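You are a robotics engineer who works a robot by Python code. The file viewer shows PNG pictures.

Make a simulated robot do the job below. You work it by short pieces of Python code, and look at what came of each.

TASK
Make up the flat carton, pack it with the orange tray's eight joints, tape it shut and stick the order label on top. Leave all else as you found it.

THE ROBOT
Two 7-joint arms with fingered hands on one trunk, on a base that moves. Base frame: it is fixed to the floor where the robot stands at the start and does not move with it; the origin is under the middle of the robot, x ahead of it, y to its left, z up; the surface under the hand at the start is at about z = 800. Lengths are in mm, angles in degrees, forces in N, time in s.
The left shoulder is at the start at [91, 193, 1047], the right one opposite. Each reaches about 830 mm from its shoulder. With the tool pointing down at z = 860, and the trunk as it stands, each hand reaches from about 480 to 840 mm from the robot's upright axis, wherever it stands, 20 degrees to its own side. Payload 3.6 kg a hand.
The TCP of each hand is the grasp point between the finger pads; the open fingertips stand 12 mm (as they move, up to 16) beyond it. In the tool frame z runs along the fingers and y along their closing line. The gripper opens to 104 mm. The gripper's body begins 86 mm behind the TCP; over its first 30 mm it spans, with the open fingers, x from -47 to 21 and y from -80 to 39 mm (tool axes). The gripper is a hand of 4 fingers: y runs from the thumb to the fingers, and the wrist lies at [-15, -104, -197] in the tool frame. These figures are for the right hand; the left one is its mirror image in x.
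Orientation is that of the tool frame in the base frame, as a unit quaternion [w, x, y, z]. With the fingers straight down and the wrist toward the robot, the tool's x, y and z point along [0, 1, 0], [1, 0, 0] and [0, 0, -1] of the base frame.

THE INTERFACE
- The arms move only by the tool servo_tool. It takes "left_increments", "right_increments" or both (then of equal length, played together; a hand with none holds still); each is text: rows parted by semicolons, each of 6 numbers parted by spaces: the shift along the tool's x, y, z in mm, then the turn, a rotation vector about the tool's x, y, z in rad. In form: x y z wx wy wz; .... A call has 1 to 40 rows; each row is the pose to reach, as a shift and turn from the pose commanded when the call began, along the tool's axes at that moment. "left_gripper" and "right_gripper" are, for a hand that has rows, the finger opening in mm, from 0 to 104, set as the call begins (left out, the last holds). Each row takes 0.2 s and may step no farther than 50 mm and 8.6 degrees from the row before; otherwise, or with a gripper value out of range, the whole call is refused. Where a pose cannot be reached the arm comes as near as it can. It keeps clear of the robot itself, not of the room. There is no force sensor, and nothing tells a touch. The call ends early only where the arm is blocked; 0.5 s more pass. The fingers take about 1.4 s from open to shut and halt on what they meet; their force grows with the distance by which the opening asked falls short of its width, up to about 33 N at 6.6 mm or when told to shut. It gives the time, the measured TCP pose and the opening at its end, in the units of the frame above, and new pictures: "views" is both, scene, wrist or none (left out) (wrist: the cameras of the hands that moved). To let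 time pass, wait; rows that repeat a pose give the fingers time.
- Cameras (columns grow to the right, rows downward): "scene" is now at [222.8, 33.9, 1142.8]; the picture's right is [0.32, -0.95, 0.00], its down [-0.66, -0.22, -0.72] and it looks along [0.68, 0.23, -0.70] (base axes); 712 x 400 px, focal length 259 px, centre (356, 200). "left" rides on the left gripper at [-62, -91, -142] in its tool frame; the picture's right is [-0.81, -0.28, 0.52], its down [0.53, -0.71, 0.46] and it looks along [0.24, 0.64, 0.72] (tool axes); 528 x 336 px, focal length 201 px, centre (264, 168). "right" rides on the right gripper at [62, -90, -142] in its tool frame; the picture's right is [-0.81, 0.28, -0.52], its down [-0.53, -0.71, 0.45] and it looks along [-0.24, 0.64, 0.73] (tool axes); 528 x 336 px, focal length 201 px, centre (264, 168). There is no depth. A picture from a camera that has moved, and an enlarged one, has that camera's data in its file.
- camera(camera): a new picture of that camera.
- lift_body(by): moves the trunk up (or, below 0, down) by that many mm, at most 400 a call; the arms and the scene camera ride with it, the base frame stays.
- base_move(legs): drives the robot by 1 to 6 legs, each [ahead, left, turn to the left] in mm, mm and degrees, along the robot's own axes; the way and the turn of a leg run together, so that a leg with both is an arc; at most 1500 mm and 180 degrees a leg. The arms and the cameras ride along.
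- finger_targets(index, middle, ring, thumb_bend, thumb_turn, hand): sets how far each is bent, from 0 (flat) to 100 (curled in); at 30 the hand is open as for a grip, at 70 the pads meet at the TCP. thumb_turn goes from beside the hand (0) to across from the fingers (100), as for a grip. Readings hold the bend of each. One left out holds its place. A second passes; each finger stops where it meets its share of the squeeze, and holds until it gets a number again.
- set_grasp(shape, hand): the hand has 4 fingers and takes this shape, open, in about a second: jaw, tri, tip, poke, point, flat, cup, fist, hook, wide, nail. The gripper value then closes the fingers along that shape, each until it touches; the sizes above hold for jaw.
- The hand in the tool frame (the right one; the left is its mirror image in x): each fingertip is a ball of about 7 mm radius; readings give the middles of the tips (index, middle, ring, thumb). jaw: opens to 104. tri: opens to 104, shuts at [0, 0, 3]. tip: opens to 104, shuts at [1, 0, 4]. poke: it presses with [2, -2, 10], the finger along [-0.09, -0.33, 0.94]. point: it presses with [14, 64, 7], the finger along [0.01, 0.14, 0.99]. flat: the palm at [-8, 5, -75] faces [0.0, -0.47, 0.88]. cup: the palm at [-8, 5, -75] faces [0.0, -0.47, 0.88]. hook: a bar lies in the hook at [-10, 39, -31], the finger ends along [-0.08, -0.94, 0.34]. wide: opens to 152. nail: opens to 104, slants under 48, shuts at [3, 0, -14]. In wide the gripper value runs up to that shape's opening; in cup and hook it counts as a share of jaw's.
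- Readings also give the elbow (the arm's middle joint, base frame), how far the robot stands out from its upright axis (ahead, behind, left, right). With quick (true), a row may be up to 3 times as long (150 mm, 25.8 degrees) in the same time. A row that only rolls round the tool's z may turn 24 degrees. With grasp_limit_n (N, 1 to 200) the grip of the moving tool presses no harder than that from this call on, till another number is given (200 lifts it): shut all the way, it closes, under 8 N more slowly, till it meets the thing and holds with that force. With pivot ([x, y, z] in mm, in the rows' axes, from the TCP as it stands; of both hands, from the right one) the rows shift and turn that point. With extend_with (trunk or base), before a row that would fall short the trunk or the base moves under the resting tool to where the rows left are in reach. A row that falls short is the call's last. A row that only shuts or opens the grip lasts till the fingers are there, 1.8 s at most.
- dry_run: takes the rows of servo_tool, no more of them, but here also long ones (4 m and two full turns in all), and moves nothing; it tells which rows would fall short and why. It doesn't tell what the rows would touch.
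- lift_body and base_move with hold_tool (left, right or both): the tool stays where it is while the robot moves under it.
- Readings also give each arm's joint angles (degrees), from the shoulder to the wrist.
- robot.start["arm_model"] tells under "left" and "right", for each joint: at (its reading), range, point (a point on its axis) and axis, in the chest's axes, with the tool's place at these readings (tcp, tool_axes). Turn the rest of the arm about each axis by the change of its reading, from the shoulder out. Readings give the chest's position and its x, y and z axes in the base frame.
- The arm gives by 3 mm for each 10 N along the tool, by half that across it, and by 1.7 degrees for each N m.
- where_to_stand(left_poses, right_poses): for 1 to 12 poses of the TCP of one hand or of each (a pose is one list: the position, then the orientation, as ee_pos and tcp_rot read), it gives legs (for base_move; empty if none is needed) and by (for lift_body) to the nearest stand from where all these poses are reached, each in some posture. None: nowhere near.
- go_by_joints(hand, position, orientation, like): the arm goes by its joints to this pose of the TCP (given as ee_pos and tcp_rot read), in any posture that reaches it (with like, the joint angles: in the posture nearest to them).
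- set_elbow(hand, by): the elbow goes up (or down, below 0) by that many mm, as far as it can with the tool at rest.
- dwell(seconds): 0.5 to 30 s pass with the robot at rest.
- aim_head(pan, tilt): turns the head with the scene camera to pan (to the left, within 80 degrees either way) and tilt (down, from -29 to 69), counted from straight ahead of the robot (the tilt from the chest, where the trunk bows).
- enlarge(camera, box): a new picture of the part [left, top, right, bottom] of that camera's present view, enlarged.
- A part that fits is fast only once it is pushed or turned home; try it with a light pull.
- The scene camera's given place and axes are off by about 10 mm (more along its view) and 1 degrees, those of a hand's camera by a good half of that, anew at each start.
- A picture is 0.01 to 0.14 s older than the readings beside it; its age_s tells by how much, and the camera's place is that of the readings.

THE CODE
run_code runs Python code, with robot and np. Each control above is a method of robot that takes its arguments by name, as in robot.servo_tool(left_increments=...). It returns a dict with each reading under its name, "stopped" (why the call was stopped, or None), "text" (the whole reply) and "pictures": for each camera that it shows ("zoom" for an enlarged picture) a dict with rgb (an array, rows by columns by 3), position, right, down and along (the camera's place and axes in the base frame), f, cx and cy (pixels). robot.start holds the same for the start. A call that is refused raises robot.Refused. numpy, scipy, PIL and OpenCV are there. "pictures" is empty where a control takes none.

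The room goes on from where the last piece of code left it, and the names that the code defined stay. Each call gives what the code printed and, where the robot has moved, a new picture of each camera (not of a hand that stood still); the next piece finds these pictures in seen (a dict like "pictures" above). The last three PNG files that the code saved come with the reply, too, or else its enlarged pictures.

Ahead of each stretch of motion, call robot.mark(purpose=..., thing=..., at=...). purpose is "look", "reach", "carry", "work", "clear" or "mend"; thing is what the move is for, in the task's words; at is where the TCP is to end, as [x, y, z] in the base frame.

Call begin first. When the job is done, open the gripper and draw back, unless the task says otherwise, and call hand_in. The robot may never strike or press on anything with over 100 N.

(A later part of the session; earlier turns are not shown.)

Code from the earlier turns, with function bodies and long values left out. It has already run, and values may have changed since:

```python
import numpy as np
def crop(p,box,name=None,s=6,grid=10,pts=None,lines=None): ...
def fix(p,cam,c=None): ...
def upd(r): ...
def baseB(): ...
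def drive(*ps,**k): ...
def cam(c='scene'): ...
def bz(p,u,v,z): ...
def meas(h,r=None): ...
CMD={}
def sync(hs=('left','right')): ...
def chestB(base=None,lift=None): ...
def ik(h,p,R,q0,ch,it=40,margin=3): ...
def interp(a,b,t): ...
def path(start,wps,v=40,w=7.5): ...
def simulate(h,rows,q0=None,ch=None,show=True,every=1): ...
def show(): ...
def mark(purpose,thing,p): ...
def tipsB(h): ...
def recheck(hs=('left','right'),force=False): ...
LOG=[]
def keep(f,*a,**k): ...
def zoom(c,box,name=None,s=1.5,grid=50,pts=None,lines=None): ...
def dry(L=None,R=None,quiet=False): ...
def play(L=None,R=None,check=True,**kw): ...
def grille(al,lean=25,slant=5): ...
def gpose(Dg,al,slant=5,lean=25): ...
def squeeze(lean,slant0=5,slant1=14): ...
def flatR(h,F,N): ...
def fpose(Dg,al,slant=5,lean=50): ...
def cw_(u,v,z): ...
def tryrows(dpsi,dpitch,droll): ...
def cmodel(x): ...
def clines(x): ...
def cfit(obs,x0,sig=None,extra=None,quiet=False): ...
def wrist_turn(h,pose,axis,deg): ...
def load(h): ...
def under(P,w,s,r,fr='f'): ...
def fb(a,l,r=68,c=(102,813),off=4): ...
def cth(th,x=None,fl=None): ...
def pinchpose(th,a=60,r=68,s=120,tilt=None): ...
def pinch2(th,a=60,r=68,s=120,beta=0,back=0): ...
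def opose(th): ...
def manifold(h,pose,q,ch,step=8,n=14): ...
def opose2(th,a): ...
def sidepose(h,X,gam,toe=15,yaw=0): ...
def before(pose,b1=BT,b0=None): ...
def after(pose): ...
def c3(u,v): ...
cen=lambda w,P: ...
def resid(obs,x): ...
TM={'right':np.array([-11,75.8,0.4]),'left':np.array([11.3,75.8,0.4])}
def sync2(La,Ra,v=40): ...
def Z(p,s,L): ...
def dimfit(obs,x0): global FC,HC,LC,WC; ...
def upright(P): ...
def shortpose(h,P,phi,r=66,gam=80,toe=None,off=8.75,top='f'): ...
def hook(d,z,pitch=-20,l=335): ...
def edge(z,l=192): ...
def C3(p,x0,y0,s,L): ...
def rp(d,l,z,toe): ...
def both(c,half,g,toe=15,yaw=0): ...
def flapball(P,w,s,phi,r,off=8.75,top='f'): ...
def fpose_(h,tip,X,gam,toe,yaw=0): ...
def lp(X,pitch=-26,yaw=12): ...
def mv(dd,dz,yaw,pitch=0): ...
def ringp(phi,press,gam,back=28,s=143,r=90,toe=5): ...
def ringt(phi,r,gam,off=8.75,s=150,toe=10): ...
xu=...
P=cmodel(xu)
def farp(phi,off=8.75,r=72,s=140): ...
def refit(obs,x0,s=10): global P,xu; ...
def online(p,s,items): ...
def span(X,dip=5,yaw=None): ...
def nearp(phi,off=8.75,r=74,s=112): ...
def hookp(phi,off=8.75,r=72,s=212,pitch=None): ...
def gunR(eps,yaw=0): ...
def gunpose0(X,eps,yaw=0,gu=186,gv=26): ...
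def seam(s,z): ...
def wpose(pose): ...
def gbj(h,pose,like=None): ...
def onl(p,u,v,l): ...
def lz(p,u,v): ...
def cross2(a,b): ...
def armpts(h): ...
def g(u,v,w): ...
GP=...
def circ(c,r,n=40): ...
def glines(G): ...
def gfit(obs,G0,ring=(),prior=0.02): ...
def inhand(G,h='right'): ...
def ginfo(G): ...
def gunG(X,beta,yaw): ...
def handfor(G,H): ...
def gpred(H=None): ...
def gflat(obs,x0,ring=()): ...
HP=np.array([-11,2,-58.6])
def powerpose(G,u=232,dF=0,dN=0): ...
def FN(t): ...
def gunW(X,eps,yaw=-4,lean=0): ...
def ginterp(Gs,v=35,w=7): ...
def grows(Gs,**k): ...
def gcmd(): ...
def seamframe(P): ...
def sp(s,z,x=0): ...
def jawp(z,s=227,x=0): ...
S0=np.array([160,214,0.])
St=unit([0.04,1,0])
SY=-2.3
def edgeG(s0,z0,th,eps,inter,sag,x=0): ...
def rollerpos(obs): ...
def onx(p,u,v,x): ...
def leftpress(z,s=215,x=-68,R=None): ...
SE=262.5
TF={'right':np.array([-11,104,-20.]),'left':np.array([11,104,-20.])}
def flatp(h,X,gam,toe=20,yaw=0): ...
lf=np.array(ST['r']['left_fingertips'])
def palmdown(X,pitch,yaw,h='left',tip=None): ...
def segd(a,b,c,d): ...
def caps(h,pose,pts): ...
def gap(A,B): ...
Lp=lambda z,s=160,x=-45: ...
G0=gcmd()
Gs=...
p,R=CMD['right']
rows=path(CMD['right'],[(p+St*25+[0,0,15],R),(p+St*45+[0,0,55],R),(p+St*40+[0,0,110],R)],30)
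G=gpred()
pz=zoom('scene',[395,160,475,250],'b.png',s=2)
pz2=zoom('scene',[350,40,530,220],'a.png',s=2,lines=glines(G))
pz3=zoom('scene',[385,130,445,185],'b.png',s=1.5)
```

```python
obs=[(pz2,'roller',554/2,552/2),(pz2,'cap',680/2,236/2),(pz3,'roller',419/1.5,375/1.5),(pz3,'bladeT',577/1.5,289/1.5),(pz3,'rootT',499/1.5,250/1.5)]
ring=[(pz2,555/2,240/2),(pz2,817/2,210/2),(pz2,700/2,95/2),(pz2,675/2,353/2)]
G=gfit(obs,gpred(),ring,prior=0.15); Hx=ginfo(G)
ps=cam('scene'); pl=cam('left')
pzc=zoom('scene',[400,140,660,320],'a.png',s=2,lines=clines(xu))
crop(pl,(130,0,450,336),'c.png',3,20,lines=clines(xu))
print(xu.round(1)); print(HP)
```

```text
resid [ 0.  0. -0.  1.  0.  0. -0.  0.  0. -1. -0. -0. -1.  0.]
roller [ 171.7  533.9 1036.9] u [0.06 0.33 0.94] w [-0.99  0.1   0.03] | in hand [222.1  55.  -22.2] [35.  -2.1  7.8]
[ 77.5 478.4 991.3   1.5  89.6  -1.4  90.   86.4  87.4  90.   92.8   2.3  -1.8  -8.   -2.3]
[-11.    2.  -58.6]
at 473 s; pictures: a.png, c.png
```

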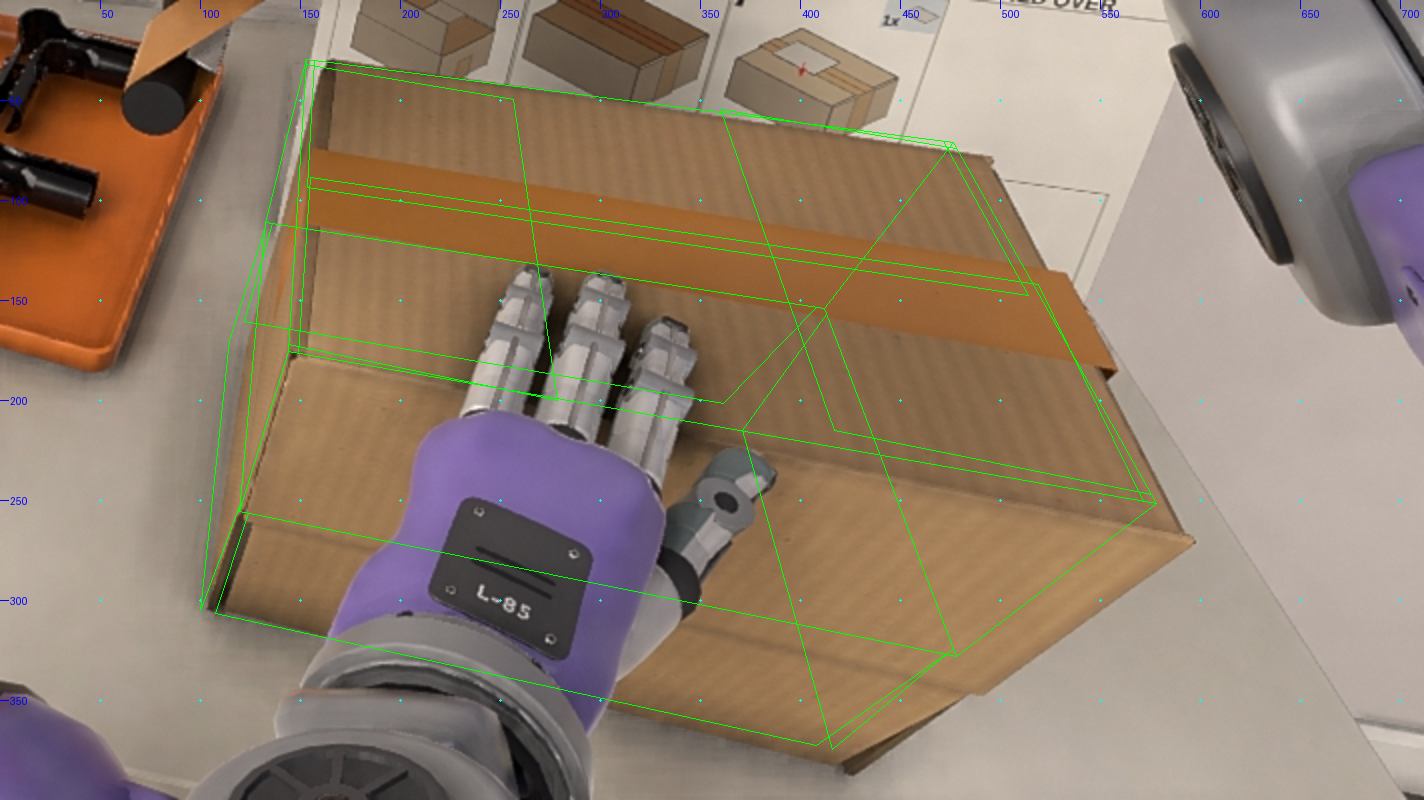

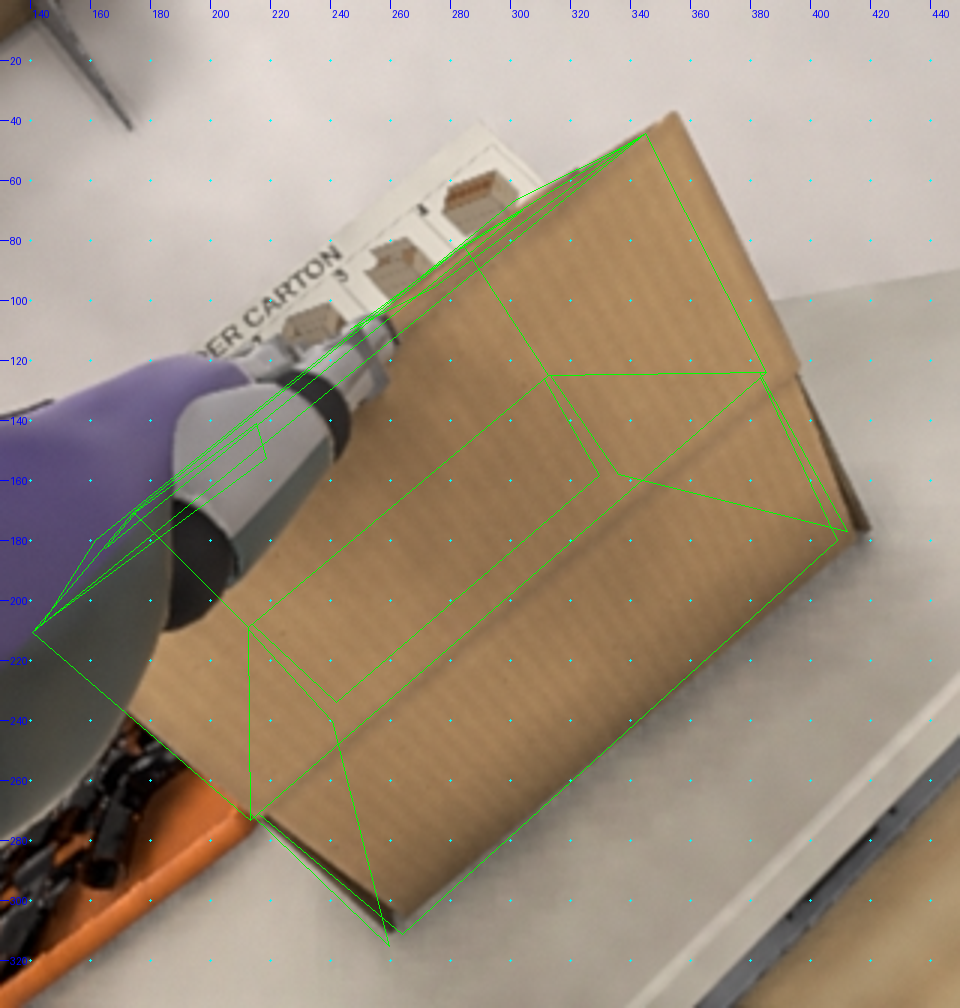

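```python
Hn=Hx
obs=Z(pzc,2,[('Af',291,355),('Df',1194,541),('Cf',992,158),('Bf',315,62),('Ar',246,516),('Dr',982,694),('ADrA',222,612),('ADrD',842,768)])+[(pl,'Df',130+677/3,113/3),(pl,'Dr',130+800/3,368/3),(pl,'Ar',130+260/3,818/3),(pl,'ADrA',130+397/3,922/3),(pl,'ADrD',130+853/3,532/3)]
print(refit(obs,xu))
Cc=sum(P[k+s] for k in 'ABCD' for s in 'fr')/8; print(Cc)
BN=[-380,340,0]
Gpark=gunG([280,172,828],0,-85)
Lpre=flatp('left',[Cc[0]-5,Cc[1]+132+28,945],0,18,-3)
p,R=CMD['left']
L=path(CMD['left'],[(p+[-5,5,30],R,25),(p+[-25,70,45],interp((p,R),Lpre,0.3)[1]),((Lpre[0]+[-25,15,35]),interp((p,R),Lpre,0.8)[1]),Lpre])
G0=gcmd(); Rr=grows([G0,gunW(G0[0]+[0,10,45],90,4),gunW(G0[0]+[10,20,60],120,15)])
print(len(L),len(Rr),dry(L,Rr))
ol=simulate('left',L,every=3); orr=simulate('right',Rr,every=3)
print('tips',[ (r[0]+r[1]@lf[1]).round(0) for r in L]); print('thumb',[ (r[0]+r[1]@lf[3]).round(0) for r in L])
q=ol[-1][0]; b0=np.array(baseB())
for a in np.linspace(0,1,5):
    q,e,ea,pts=ik('left',*Lpre,q,chestB(b0+(np.array(BN)-b0)*a,128)); print(a,round(e),q.round(0),pts[3].round(0),pts[5].round(0))
```

```text
pos [ 74.97 476.68 991.78] rot [ 3.28 89.47 -3.77] theta 91.1 front [86. 87. 90. 93.] rear [ 6. -1. -8. -2.] res mm 4.8
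[('ADrA', [5.0, -1.0])]
{'Af': array([ 75., 477., 992.]), 'Bf': array([255., 466., 993.]), 'Cf': array([234., 207., 995.]), 'Df': array([ 55., 217., 993.])}
-3.3871499356163475
[155.04 341.47 941.36]
every row is in reach
16 9 True
0 [ 38. 396. 936.] err 0 0 q [ 72.   1. -84. 123.  -7. -84.  57.] elb [-157.  739.  949.] wr [-131.  473. 1061.]
3 [ 26. 431. 959.] err 0 0 q [ 69.  11. -75. 133.   1. -78.  61.] elb [-186.  785.  940.] wr [-133.  536. 1077.]
6 [ 17. 466. 970.] err 0 0 q [ 63.  23. -64. 137.  13. -62.  69.] elb [-240.  838.  932.] wr [-128.  607. 1067.]
9 [ 21. 475. 980.] err 0 0 q [ 57.  28. -58. 134.  23. -46.  76.] elb [-273.  852.  926.] wr [-114.  642. 1045.]
12 [ 24. 484. 991.] err 0 0 q [ 52.  31. -54. 130.  33. -31.  81.] elb [-299.  857.  921.] wr [-105.  665. 1016.]
15 [ 49. 469. 956.] err 0 0 q [ 51.  27. -60. 115.  43. -11.  81.] elb [-297.  840.  910.] wr [-79. 652. 941.]
0 [ 232.  590. 1263.] err 0 0 q [105.  40. -34. 104.  79. -71. -87.] elb [  65.  234. 1139.] wr [ 124.  417. 1356.]
3 [ 223.  547. 1306.] err 0 0 q [ 97.  46. -21. 106.  93. -63. -97.] elb [  49.  199. 1113.] wr [ 135.  346. 1347.]
6 [ 243.  491. 1303.] err 0 0 q [  80.   45.   -4.  100.  113.  -57. -115.] elb [  25.  188. 1056.] wr [ 180.  277. 1283.]
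8 [ 260.  458. 1290.] err 0 0 q [  73.   39.    6.   93.  124.  -60. -126.] elb [  15.  205. 1020.] wr [ 211.  248. 1229.]
tips [array([119., 378., 996.]), array([ 116.,  381., 1011.]), array([ 114.,  403., 1013.]), array([ 111.,  426., 1014.]), array([ 108.,  448., 1015.]), array([ 105.,  469., 1014.]), array([ 108.,  477., 1013.]), array([ 111.,  484., 1012.]), array([ 114.,  491., 1010.]), array([ 116.,  497., 1008.]), array([ 119.,  502., 1005.]), array([ 121.,  507., 1002.]), array([122., 511., 999.]), array([131., 506., 981.]), array([139., 501., 963.]), array([147., 495., 945.])]
thumb [array([  46.,  343., 1001.]), array([  44.,  346., 1016.]), array([  42.,  369., 1025.]), array([  40.,  393., 1033.]), array([  38.,  418., 1039.]), array([  36.,  443., 1045.]), array([  40.,  454., 1050.]), array([  44.,  465., 1053.]), array([  49.,  476., 1055.]), array([  53.,  487., 1057.]), array([  57.,  498., 1057.]), array([  61.,  509., 1057.]), array([  65.,  518., 1055.]), array([  76.,  519., 1038.]), array([  86.,  520., 1021.]), array([  96.,  520., 1003.])]
0.0 0 [ 50.  27. -62. 113.  44.  -9.  81.] [-296.  842.  920.] [-79. 652. 941.]
0.25 0 [ 49.  38. -58. 116.  47.  -4.  83.] [-295.  844.  942.] [-79. 652. 941.]
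0.5 0 [ 46.  49. -55. 118.  49.   2.  85.] [-293.  844.  975.] [-79. 652. 941.]
0.75 0 [ 42.  61. -53. 120.  51.  11.  88.] [-287.  838. 1016.] [-79. 652. 941.]
1.0 0 [ 35.  72. -49. 119.  54.  22.  90.] [-277.  823. 1065.] [-79. 652. 941.]
at 473 s; pictures: scene
```

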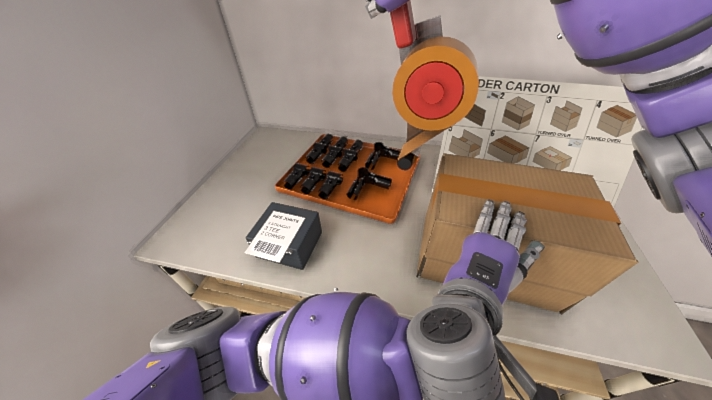

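```python
p,R=CMD['left']
L=path(CMD['left'],[(p+[-5,5,38],R,25),(p+[-25,75,55],interp((p,R),Lpre,0.3)[1]),((Lpre[0]+[-20,18,38]),interp((p,R),Lpre,0.85)[1]),Lpre])
Rr=grows([G0,gunW(G0[0]+[0,10,45],88,4),gunW(G0[0]+[5,20,60],112,10)])
mark('clear','carton',Lpre[0])
play(L,Rr)
mark('carry','tape gun',handfor(Gpark,Hn)[0])
keep(drive,BN,hold_tool='left'); show(); print(gpred()[0])
upd(robot.aim_head(pan=-15,tilt=40));
```

```text
STOPPED: stopped in leg 1: the robot was blocked; the commanded pose is now the measured one
legs [[-35.7, -135.1, -20.94]] -> base [-371.26  366.08    3.84]
STOPPED: stopped in leg 1: the robot was blocked; the commanded pose is now the measured one
  cmd of left changed by [-1.3  -6.5   1.04] 0.4 deg
  cmd of right changed by [-0.97 -7.38 -0.19] 0.2 deg
left [ 51.45 466.4  953.1 ] off [ 1.3   6.5  -1.04] 0.4 deg w 0.0 q [ 41.  64. -50. 122.  55.  12.  84.] elb [-280.  836. 1015.]
right [ 210.74  194.59 1305.  ] off [0.97 7.38 0.19] 0.2 deg w 19.6 q [  77.   44.    0.  101.  114.  -56. -115.] elb [ -86.  -24. 1043.]
base [-371.26  366.08    3.84] lift 127.0 t 483.1
[ 173.02  283.1  1096.2 ]
at 484 s; pictures: scene, right, left
```

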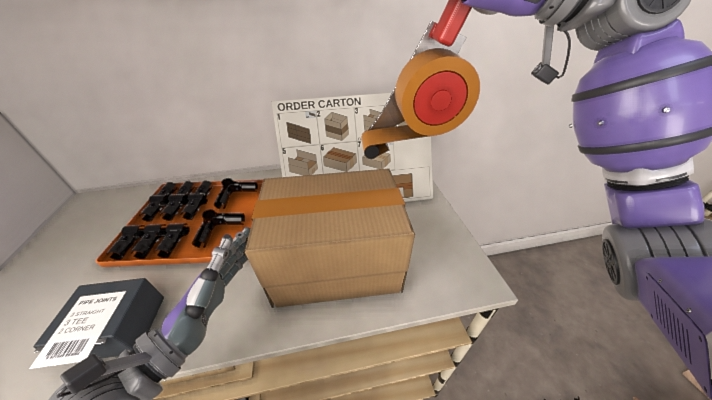

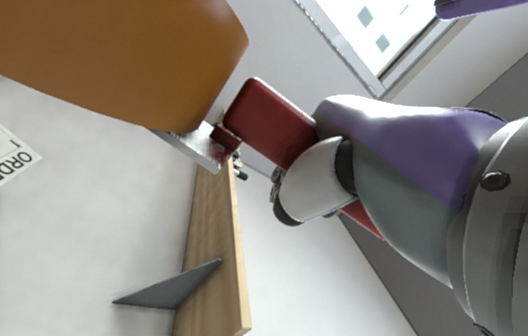

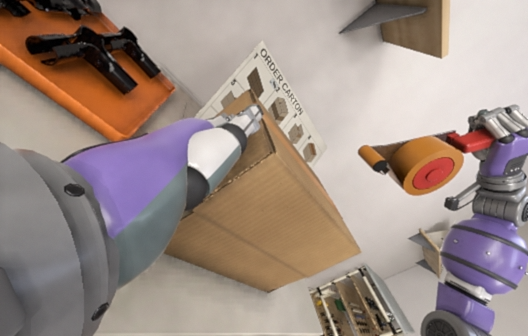

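```python
mark('look','floor',meas('right')[0])
r=upd(robot.aim_head(pan=-70,tilt=62)); ps=fix(r['pictures']['scene'],'scene'); crop(ps,(0,0,712,400),'a.png',2,50)
```

```text
at 486 s; pictures: scene, a.png
```

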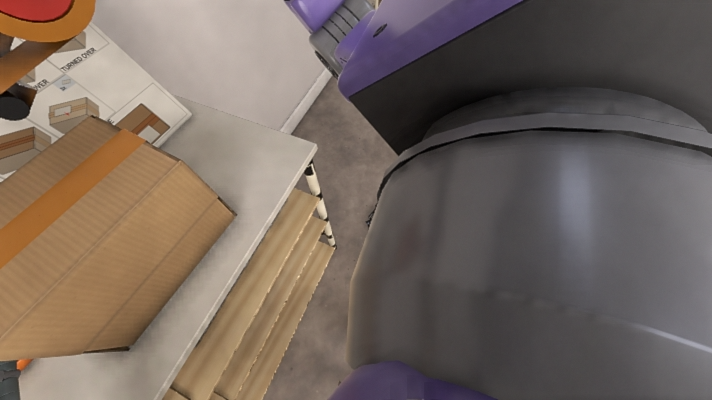

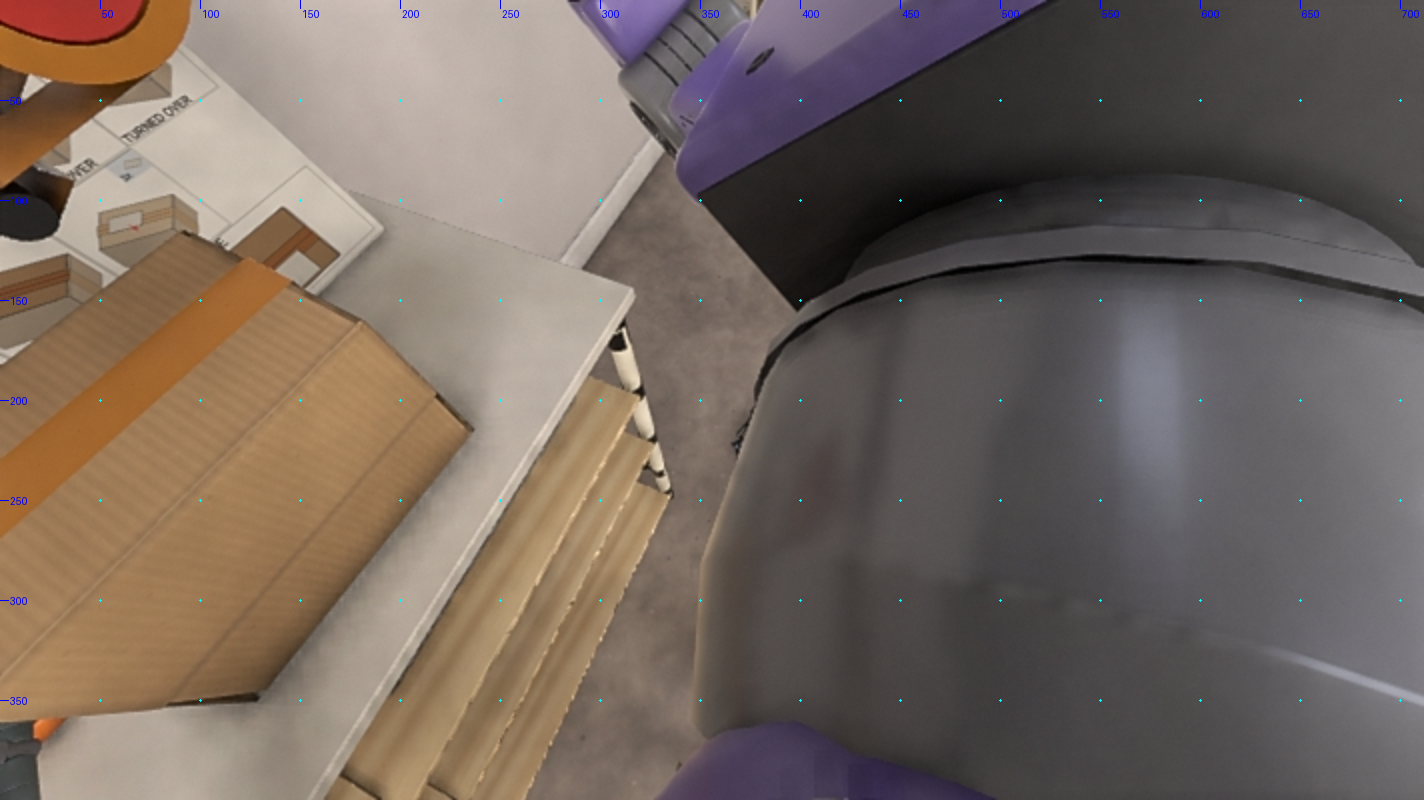

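```python
r=upd(robot.aim_head(pan=-22,tilt=42)); ps=fix(r['pictures']['scene'],'scene')
sync(); recheck(force=True)
G0=gcmd(); Gpark=gunG([278,170,828],0,-85)
def gup(G,dz): return G[0]+[0,0,dz],G[1]
Gs=[G0,(np.array([200,165,1040.]),interp(G0,Gpark,0.55)[1]),(np.array([255,160,940.]),interp(G0,Gpark,0.95)[1]),gup(Gpark,45)]
rows=grows(Gs); print(len(rows),dry(None,rows,True)); o=simulate('right',rows,every=3)
for G in ginterp(Gs)[::2]: print(G[0].round(0),(G[0]+G[1]@g(105,61.5,0)).round(0))
crop(ps,(0,0,712,400),'a.png',2,50,lines=glines(Gpark)+clines(xu))
```

```text
18 True
0 [ 225.  161. 1289.] err 0 0 q [  74.   45.    2.   99.  114.  -55. -113.] elb [ -98.  -30. 1035.] wr [  89.  -13. 1256.]
3 [ 261.   84. 1234.] err 0 0 q [  66.   48.    7.   93.  114.  -51. -106.] elb [-125.  -45. 1023.] wr [  95.  -65. 1210.]
6 [ 282.   11. 1167.] err 0 0 q [ 59.  51.   9.  86. 114. -47. -97.] elb [-151.  -58. 1017.] wr [  93. -110. 1163.]
9 [ 291.  -43. 1082.] err 0 0 q [ 52.  53.   9.  80. 112. -41. -86.] elb [-173.  -65. 1011.] wr [  90. -137. 1108.]
12 [293. -61. 973.] err 0 0 q [ 46.  53.   2.  76. 107. -33. -70.] elb [-188.  -65. 1001.] wr [  91. -133. 1038.]
15 [289. -61. 877.] err 0 0 q [ 46.  51.  -6.  69. 102. -27. -59.] elb [-186.  -56.  989.] wr [  95. -122.  972.]
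17 [297. -54. 825.] err 0 0 q [ 49.  44.  -6.  60. 103. -28. -65.] elb [-168.  -31.  970.] wr [ 106. -113.  926.]
[ 175.  264. 1090.] [ 165.  166. 1160.]
[ 182.  240. 1077.] [ 172.  134. 1137.]
[ 188.  215. 1065.] [ 177.  104. 1114.]
[ 194.  190. 1052.] [ 180.   75. 1091.]
[ 200.  165. 1040.] [ 180.   48. 1068.]
[ 218.  163. 1007.] [ 191.   46. 1024.]
[237. 162. 973.] [199.  46. 982.]
[255. 160. 940.] [207.  48. 942.]
[270. 167. 895.] [220.  56. 896.]
at 487 s; pictures: scene, a.png
```

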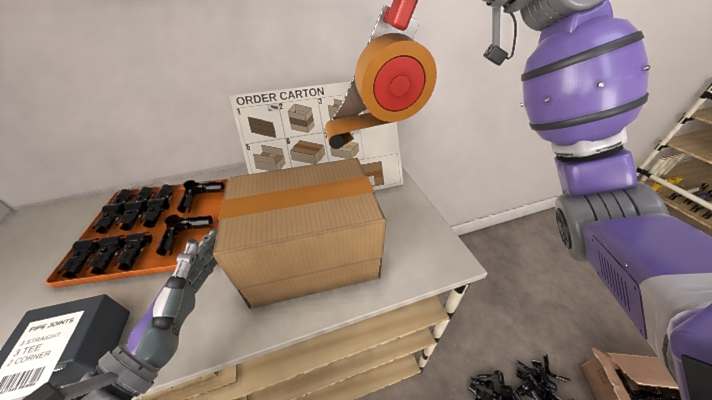

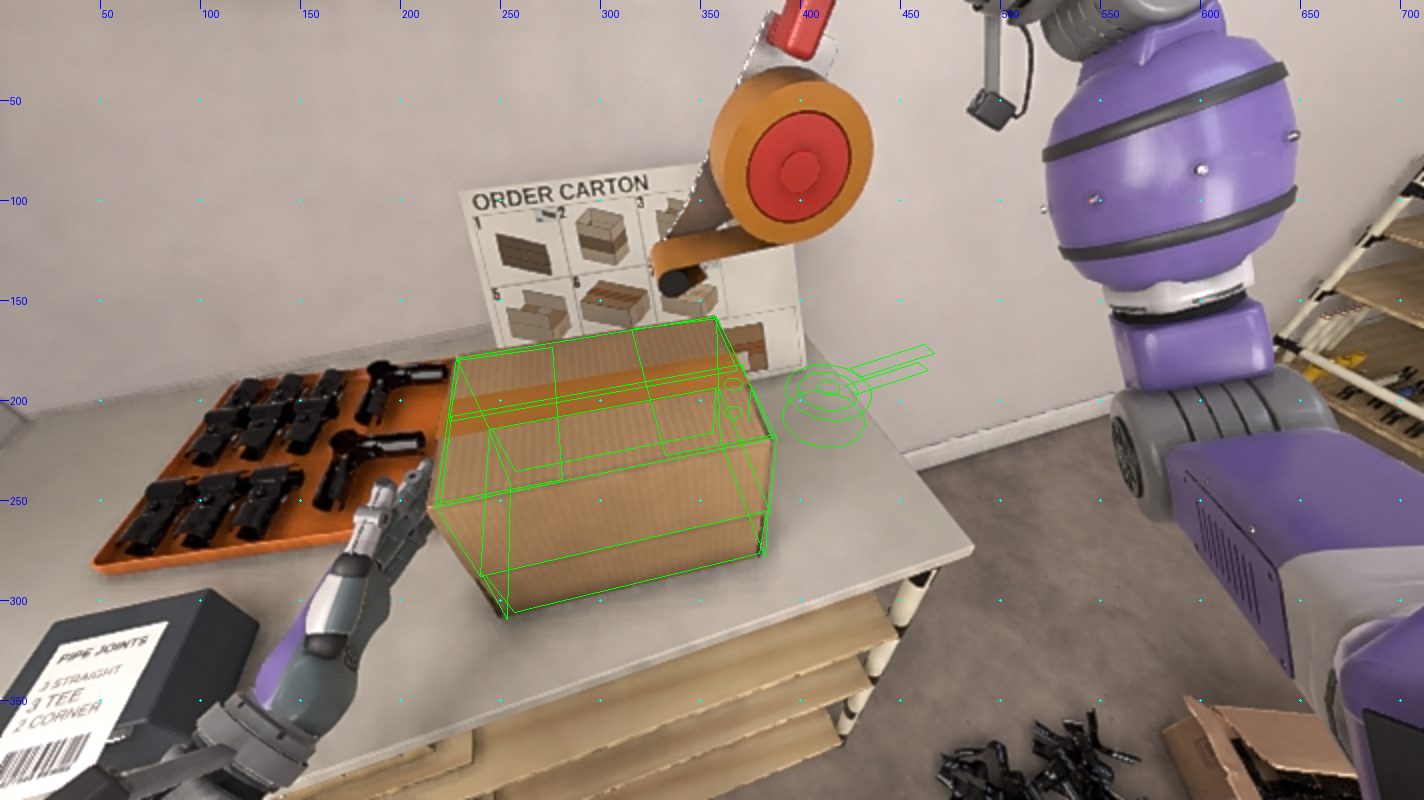

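```python
mark('carry','tape gun',handfor(Gpark,Hn)[0])
play(None,rows); show(); print(load('right'))
G=gpred(); pz=zoom('scene',[350,130,510,250],'a.png',s=2,lines=glines(G)); pr=cam('right'); crop(pr,(0,0,528,336),'b.png',2,50,lines=glines(G))
```

```text
left [ 51.4  459.47 953.6 ] off [ 1.25 -0.43 -0.54] 0.3 deg w 0.0 q [ 41.  64. -49. 122.  55.  12.  84.] elb [-280.  837. 1018.]
right [295.24 -55.15 824.1 ] off [-1.28 -1.13 -0.66] 0.1 deg w 19.6 q [ 49.  44.  -5.  61. 101. -29. -65.] elb [-168.  -27.  968.]
base [-372.05  367.71    3.7 ] lift 127.0 t 492.4
[-0.03 -0.01 -0.07]
at 492 s; pictures: scene, right, a.png, b.png
```

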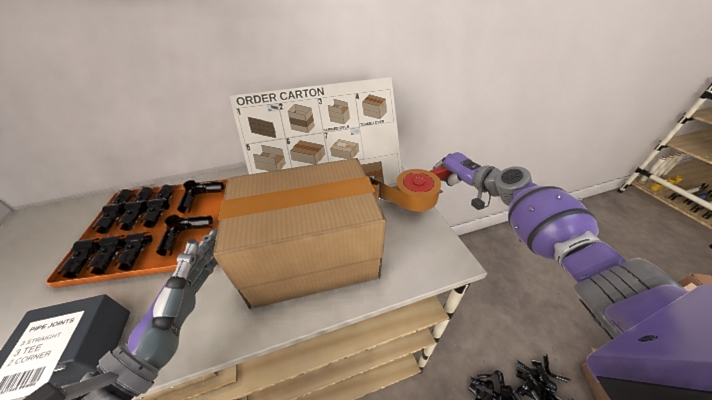

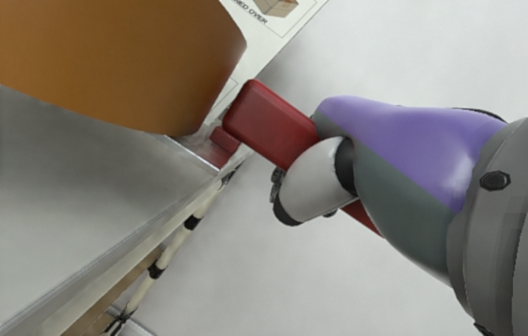

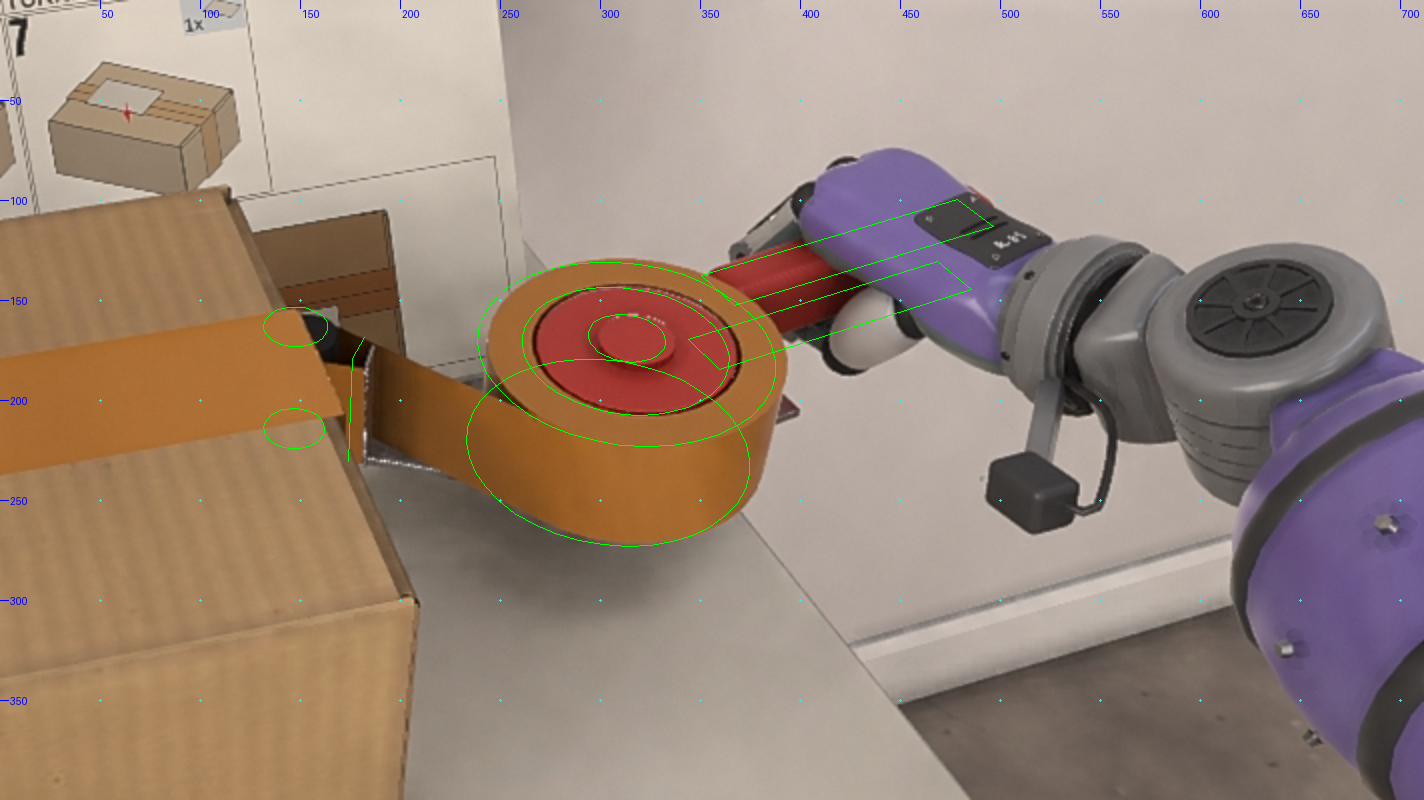

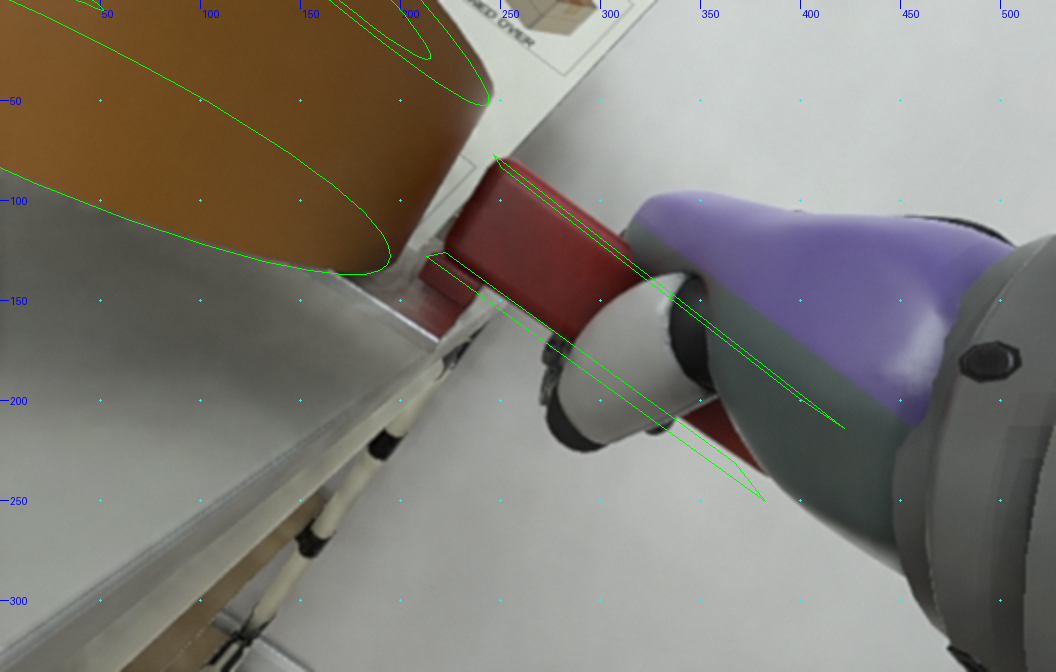

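```python
Gpark=gunG([276,174,828],0,-85)
rows=grows([gcmd(),gup(Gpark,12)+(25,),gup(Gpark,-1)+(7,)])
mark('carry','tape gun',rows[-1][0])
play(None,rows); show(); print(load('right'))
G=gpred(); pz=zoom('scene',[350,140,490,250],'a.png',s=2,lines=glines(G))
```

```text
left [ 51.4  459.47 953.6 ] off [ 1.25 -0.43 -0.54] 0.3 deg w 0.0 q [ 41.  64. -49. 122.  55.  12.  84.] elb [-280.  837. 1018.]
right [292.58 -51.33 778.9 ] off [-1.93 -1.3   0.14] 0.3 deg w 19.6 q [ 51.  37.   0.  51. 105. -32. -79.] elb [-156.   -1.  950.]
base [-372.05  367.71    3.7 ] lift 127.0 t 494.1
[ 0.06  0.11 -0.13]
at 494 s; pictures: scene, right, a.png
```

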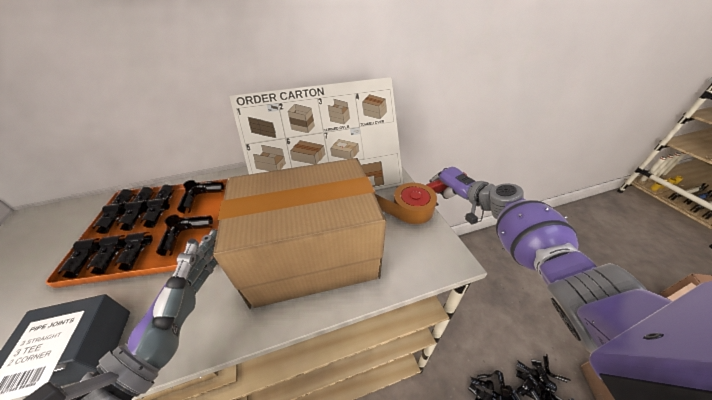

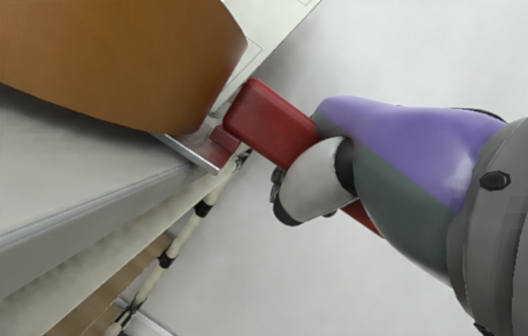

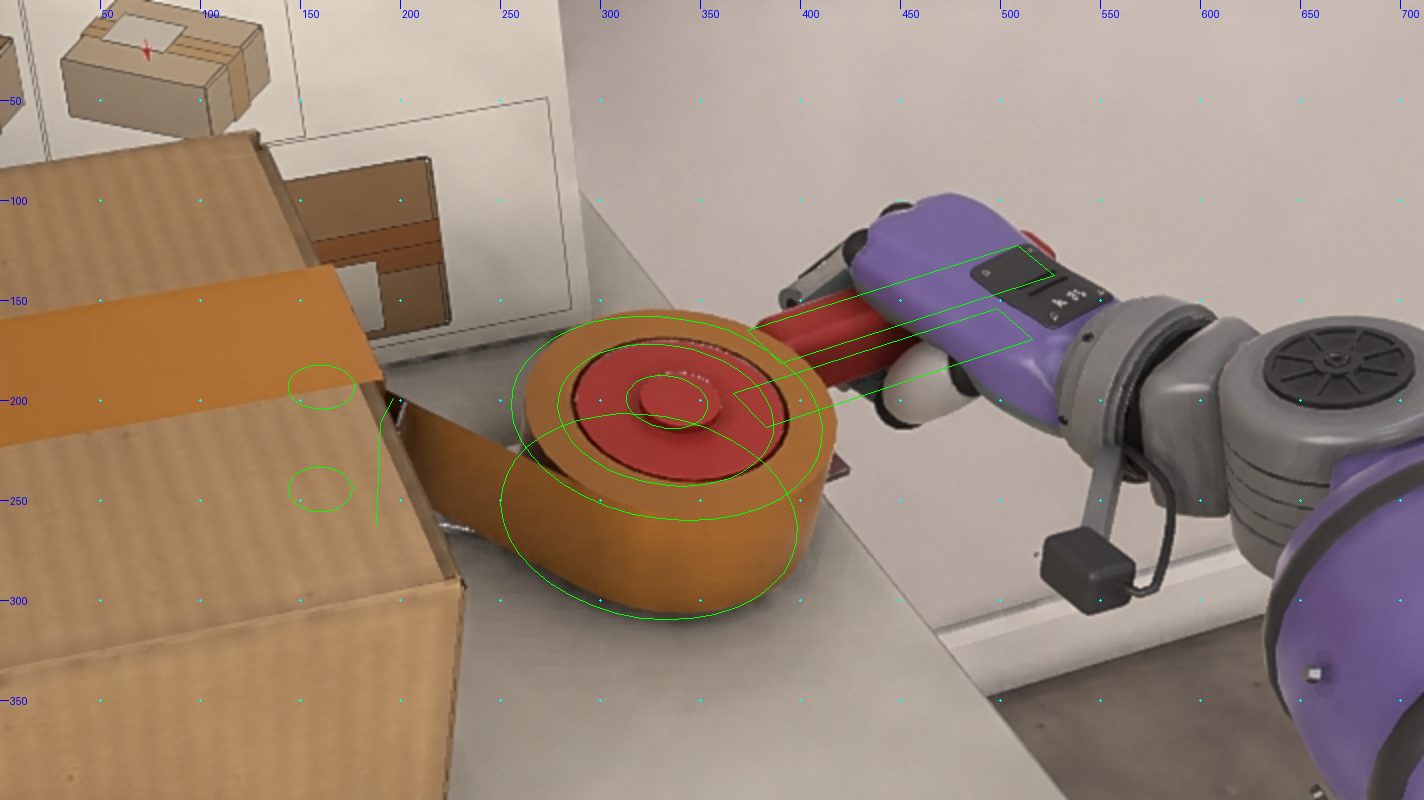

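```python
seenb=[]
for t in LOG:
    d={ln.split(':')[0]:ln.split(':',1)[1] for ln in t.split('\n') if ':' in ln}
    k=(d.get('right_shape'),d.get('right_bend'))
    if d.get('right_shape','').strip() in ('hook','fingers') and (not seenb or seenb[-1]!=k):
        seenb.append(k); print(d['time_s'],k,d.get('right_fingertips'))
        if len(seenb)>6: break
print(tipsB('right'))
```

```text
122.6 (' fingers', ' [60.0, 60.0, 60.0, 25.0, 2.0]')  [[6.5, 20.5, 4.8], [-11.2, 19.9, 3.8], [-28.3, 20.6, 0.4], [107.9, -36.3, -84.1]]
 127.4 (' fingers', ' [62.0, 58.0, 60.0, 25.0, 2.0]')  [[8.5, 17.5, 2.8], [-8.8, 21.8, 5.2], [-28.3, 20.6, 0.4], [107.9, -36.3, -84.1]]
 129.8 (' fingers', ' [67.0, 60.0, 60.0, 25.0, 3.0]')  [[5.3, 12.7, 3.1], [-9.6, 20.2, 5.0], [-28.3, 20.6, 0.4], [107.9, -36.3, -84.1]]
 132.7 (' fingers', ' [0.0, 0.0, 0.0, 24.0, 2.0]')  [[11.0, 95.4, -24.2], [-12.9, 108.1, -21.6], [-32.1, 98.5, -24.4], [108.5, -36.1, -84.2]]
 140.9 (' fingers', ' [0.0, 0.0, 0.0, 24.0, 3.0]')  [[11.7, 96.7, -25.4], [-7.9, 114.4, -30.7], [-33.3, 96.7, -24.4], [108.5, -36.1, -84.2]]
 146.0 (' fingers', ' [4.0, 15.0, 19.0, 24.0, 3.0]')  [[10.0, 92.8, -20.6], [-17.2, 81.5, 1.2], [-30.2, 74.1, -4.8], [108.5, -36.1, -84.2]]
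 148.8 (' fingers', ' [4.0, 16.0, 19.0, 24.0, 3.0]')  [[10.5, 92.2, -20.2], [-17.3, 81.6, 3.0], [-30.2, 74.1, -4.8], [108.5, -36.1, -84.2]]
[[257.33 -52.28 812.9 ]
 [254.83 -71.41 811.86]
 [260.21 -82.8  812.36]
 [291.27 -49.44 807.92]]
at 494 s; pictures: none, as the robot has not moved
```

```python
for t in LOG:
    d={ln.split(':')[0]:ln.split(':',1)[1] for ln in t.split('\n') if ':' in ln}
    if 280<float(d['time_s'])<400 and d.get('right_shape','').strip() in ('hook','fingers'):
        print(d['time_s'],d.get('right_shape'),d.get('right_bend'),d.get('right_fingertips'))
        if eval(d['right_bend'])[0]>85: break
```

```text
284.6  fingers  [20.0, 23.0, 17.0, 22.0, 3.0]  [[7.3, 73.2, -4.2], [-23.6, 70.0, 3.3], [-33.9, 76.9, -6.9], [108.0, -35.7, -83.3]]
 289.5  fingers  [20.0, 24.0, 20.0, 22.0, 3.0]  [[7.3, 73.2, -4.2], [-20.7, 66.7, 3.6], [-30.9, 73.1, -6.0], [108.0, -35.7, -83.3]]
 293.0  fingers  [20.0, 23.0, 18.0, 22.0, 3.0]  [[7.3, 73.2, -4.2], [-23.9, 68.8, 2.5], [-33.8, 75.4, -7.3], [108.0, -35.7, -83.3]]
 296.6  fingers  [20.0, 23.0, 18.0, 22.0, 4.0]  [[7.3, 73.2, -4.2], [-24.2, 70.8, 2.1], [-33.8, 75.4, -7.3], [108.0, -35.7, -83.3]]
 298.4  fingers  [20.0, 25.0, 22.0, 22.0, 4.0]  [[7.3, 73.2, -4.2], [-20.4, 66.1, 5.2], [-31.5, 70.4, -5.0], [108.0, -35.7, -83.3]]
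 299.8  fingers  [20.0, 25.0, 21.0, 22.0, 4.0]  [[7.3, 73.2, -4.2], [-19.3, 66.1, 4.3], [-28.5, 72.3, -4.1], [108.0, -35.7, -83.3]]
 301.3  fingers  [20.0, 27.0, 33.0, 22.0, 4.0]  [[7.3, 73.2, -4.2], [-19.5, 62.7, 5.1], [-27.7, 55.8, 0.2], [108.0, -35.7, -83.3]]
 304.4  fingers  [20.0, 21.0, 19.0, 22.0, 4.0]  [[7.3, 73.2, -4.2], [-23.4, 71.8, 1.8], [-33.9, 75.2, -5.9], [108.0, -35.7, -83.3]]
 314.1  fingers  [20.0, 21.0, 19.0, 22.0, 4.0]  [[7.3, 73.2, -4.2], [-23.4, 71.8, 1.8], [-33.9, 75.2, -5.9], [108.0, -35.7, -83.3]]
 316.4  fingers  [22.0, 21.0, 19.0, 22.0, 4.0]  [[2.4, 69.9, -2.6], [-23.4, 71.8, 1.8], [-33.9, 75.2, -5.9], [108.0, -35.7, -83.3]]
 318.6  fingers  [18.0, 24.0, 21.0, 21.0, 3.0]  [[15.3, 73.4, -3.9], [-21.8, 67.1, 3.8], [-31.7, 70.3, -3.3], [108.3, -37.1, -86.0]]
 322.0  fingers  [21.0, 24.0, 23.0, 23.0, 2.0]  [[8.1, 72.5, -3.4], [-20.6, 69.0, 4.3], [-29.0, 68.1, -4.1], [108.2, -35.4, -84.1]]
 324.4  fingers  [21.0, 24.0, 23.0, 23.0, 3.0]  [[8.2, 71.0, -3.3], [-20.6, 69.0, 4.3], [-29.0, 68.1, -4.1], [108.2, -35.4, -84.1]]
 326.3  fingers  [21.0, 24.0, 23.0, 23.0, 3.0]  [[7.3, 70.7, -3.3], [-20.6, 69.0, 4.3], [-29.0, 68.1, -4.1], [108.2, -35.4, -84.1]]
 328.3  fingers  [20.0, 24.0, 23.0, 23.0, 3.0]  [[8.0, 70.4, -3.3], [-20.6, 69.0, 4.3], [-28.8, 70.2, -3.6], [108.2, -35.4, -84.1]]
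 330.4  fingers  [19.0, 24.0, 15.0, 23.0, 3.0]  [[8.1, 72.9, -3.9], [-25.0, 67.8, 2.7], [-33.1, 79.0, -9.1], [108.2, -35.4, -84.1]]
 386.3  fingers  [59.0, 53.0, 58.0, 15.0, 97.0]  [[7.4, 34.2, -15.5], [-10.1, 37.1, -10.4], [-27.6, 31.1, -15.8], [-0.3, -70.5, -3.3]]
 386.9  fingers  [59.0, 53.0, 58.0, 15.0, 97.0]  [[7.4, 34.2, -15.5], [-10.1, 37.1, -10.4], [-27.6, 31.1, -15.8], [-0.3, -70.5, -3.3]]
 394.9  fingers  [93.0, 94.0, 92.0, 85.0, 100.0]  [[5.7, -8.6, -46.3], [-9.5, -12.3, -47.7], [-22.8, -13.1, -47.5], [0.9, 15.9, -19.8]]
at 494 s; pictures: none, as the robot has not moved
```

```python
p,R=CMD['right']
play(None,[(p-[0,0,3],R)]); print(load('right'))
mark('clear','tape gun',p+[0,0,100])
r=upd(robot.finger_targets(hand='right',index=25,middle=25,ring=25,thumb_bend=18)); print(r['right_bend'],r['right_fingertips'])
show(); pz=zoom('scene',[350,140,490,250],'a.png',s=2,lines=glines(Gpark)); pr=cam('right'); crop(pr,(0,0,528,336),'b.png',2,50)
```

```text
[0.36 0.17 0.02]
[73.0, 72.0, 68.0, 26.0, 97.0] [[6.7, 16.3, -14.0], [-10.1, 14.0, -9.7], [-27.7, 20.8, -11.2], [0.1, -69.0, -1.7]]
left [ 50.98 459.75 953.7 ] off [ 0.83 -0.15 -0.44] 0.3 deg w 0.0 q [ 41.  64. -49. 122.  55.  12.  84.] elb [-280.  837. 1018.]
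right [295.11 -51.27 777.1 ] off [ 0.6  -1.24  1.34] 0.4 deg w 71.3 q [ 51.  37.   0.  50. 105. -32. -79.] elb [-154.   -2.  954.]
base [-372.05  367.71    3.7 ] lift 127.0 t 496.1
at 496 s; pictures: scene, right, a.png, b.png
```

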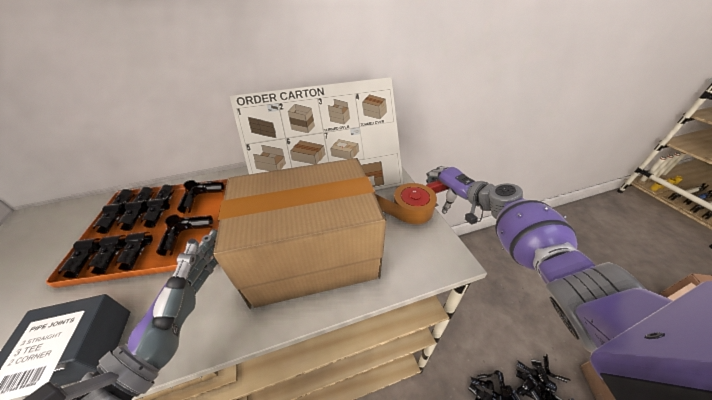

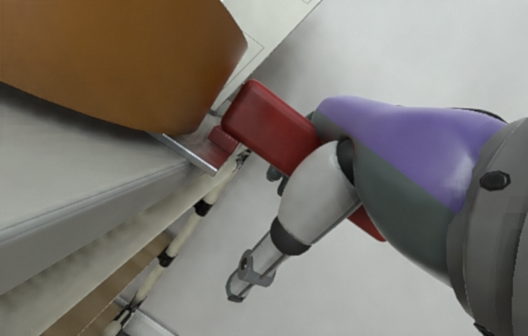

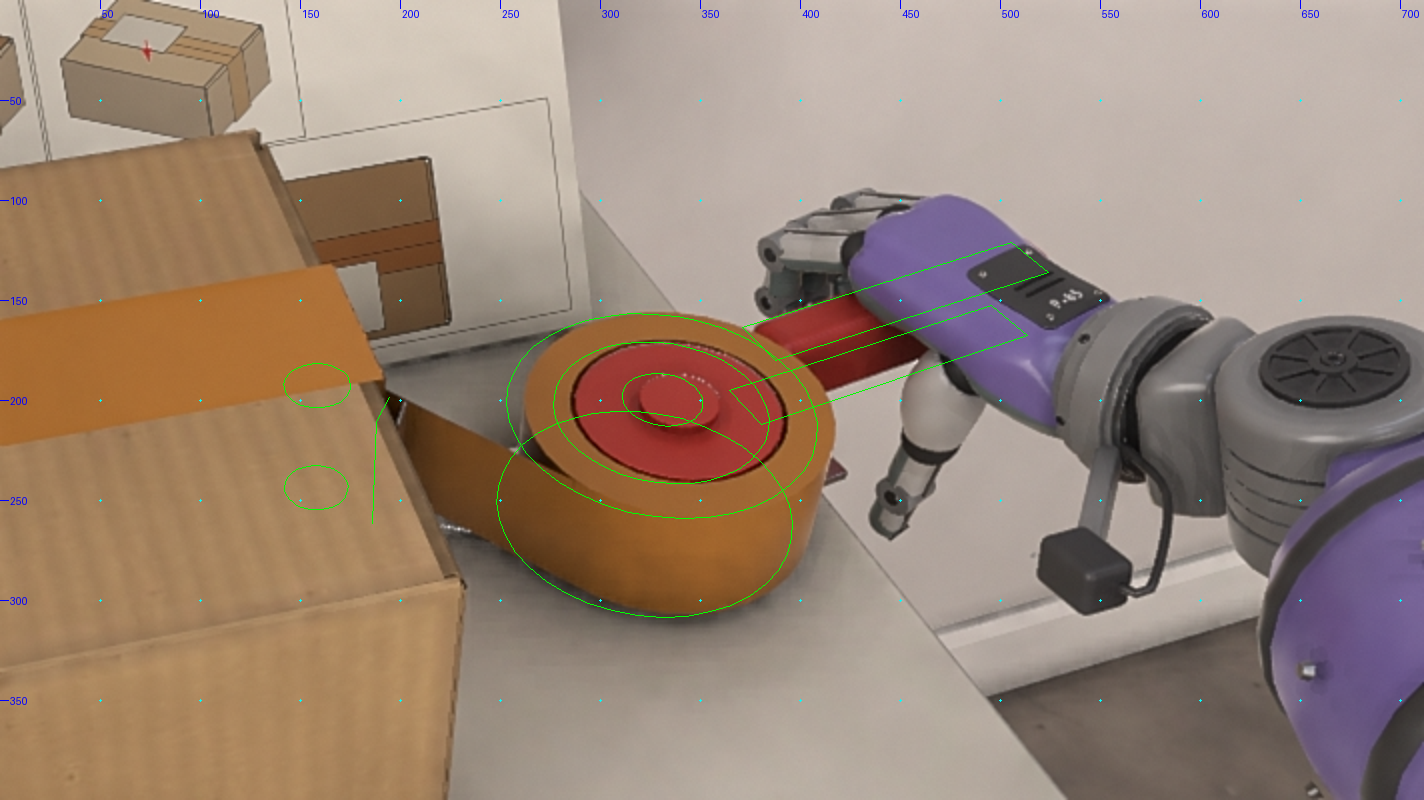

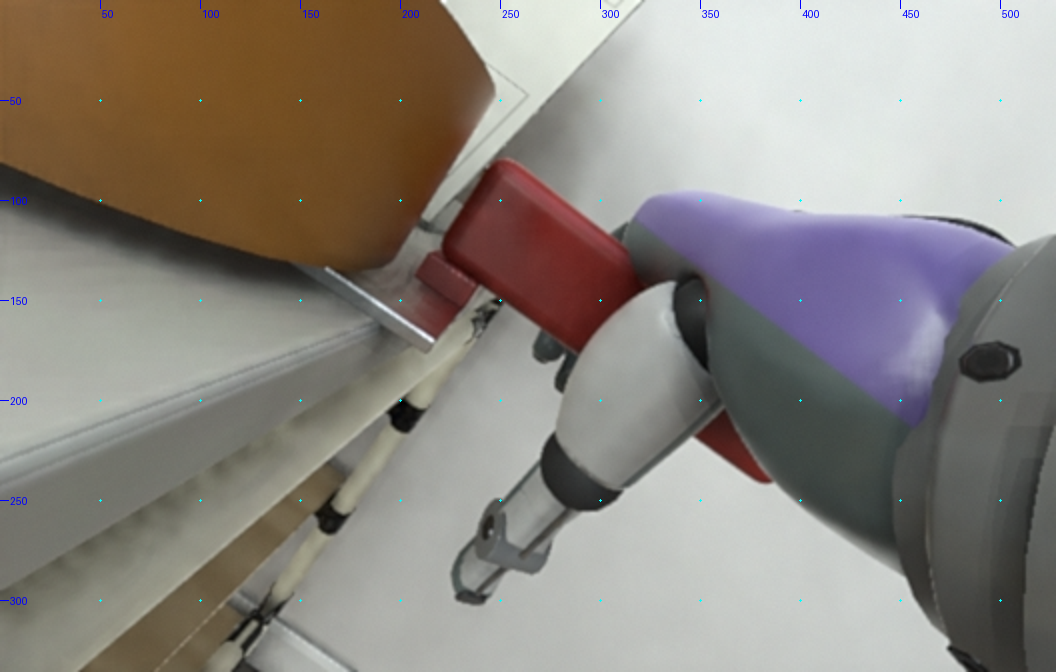

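```python
GRIP2=CMD['right']
Gl=gfit([(pz,'cap',679/2,799/4)],Gpark,[(pz,573/2,400/1),(pz,788/2,420/2)][1:],prior=0.3) if False else None
X=bz(pz,679/2,399/2,858); print('cap',X,'model',Gpark[0]+Gpark[1]@GP['cap'])
pzc=zoom('scene',[200,140,420,320],'a.png',s=2,lines=clines(xu)); pl=cam('left'); crop(pl,(140,30,400,310),'c.png',3.5,20,lines=clines(xu))
```

```text
cap [222.1  58.5 858. ] model [223.89  64.04 858.  ]
at 496 s; pictures: a.png, c.png
```

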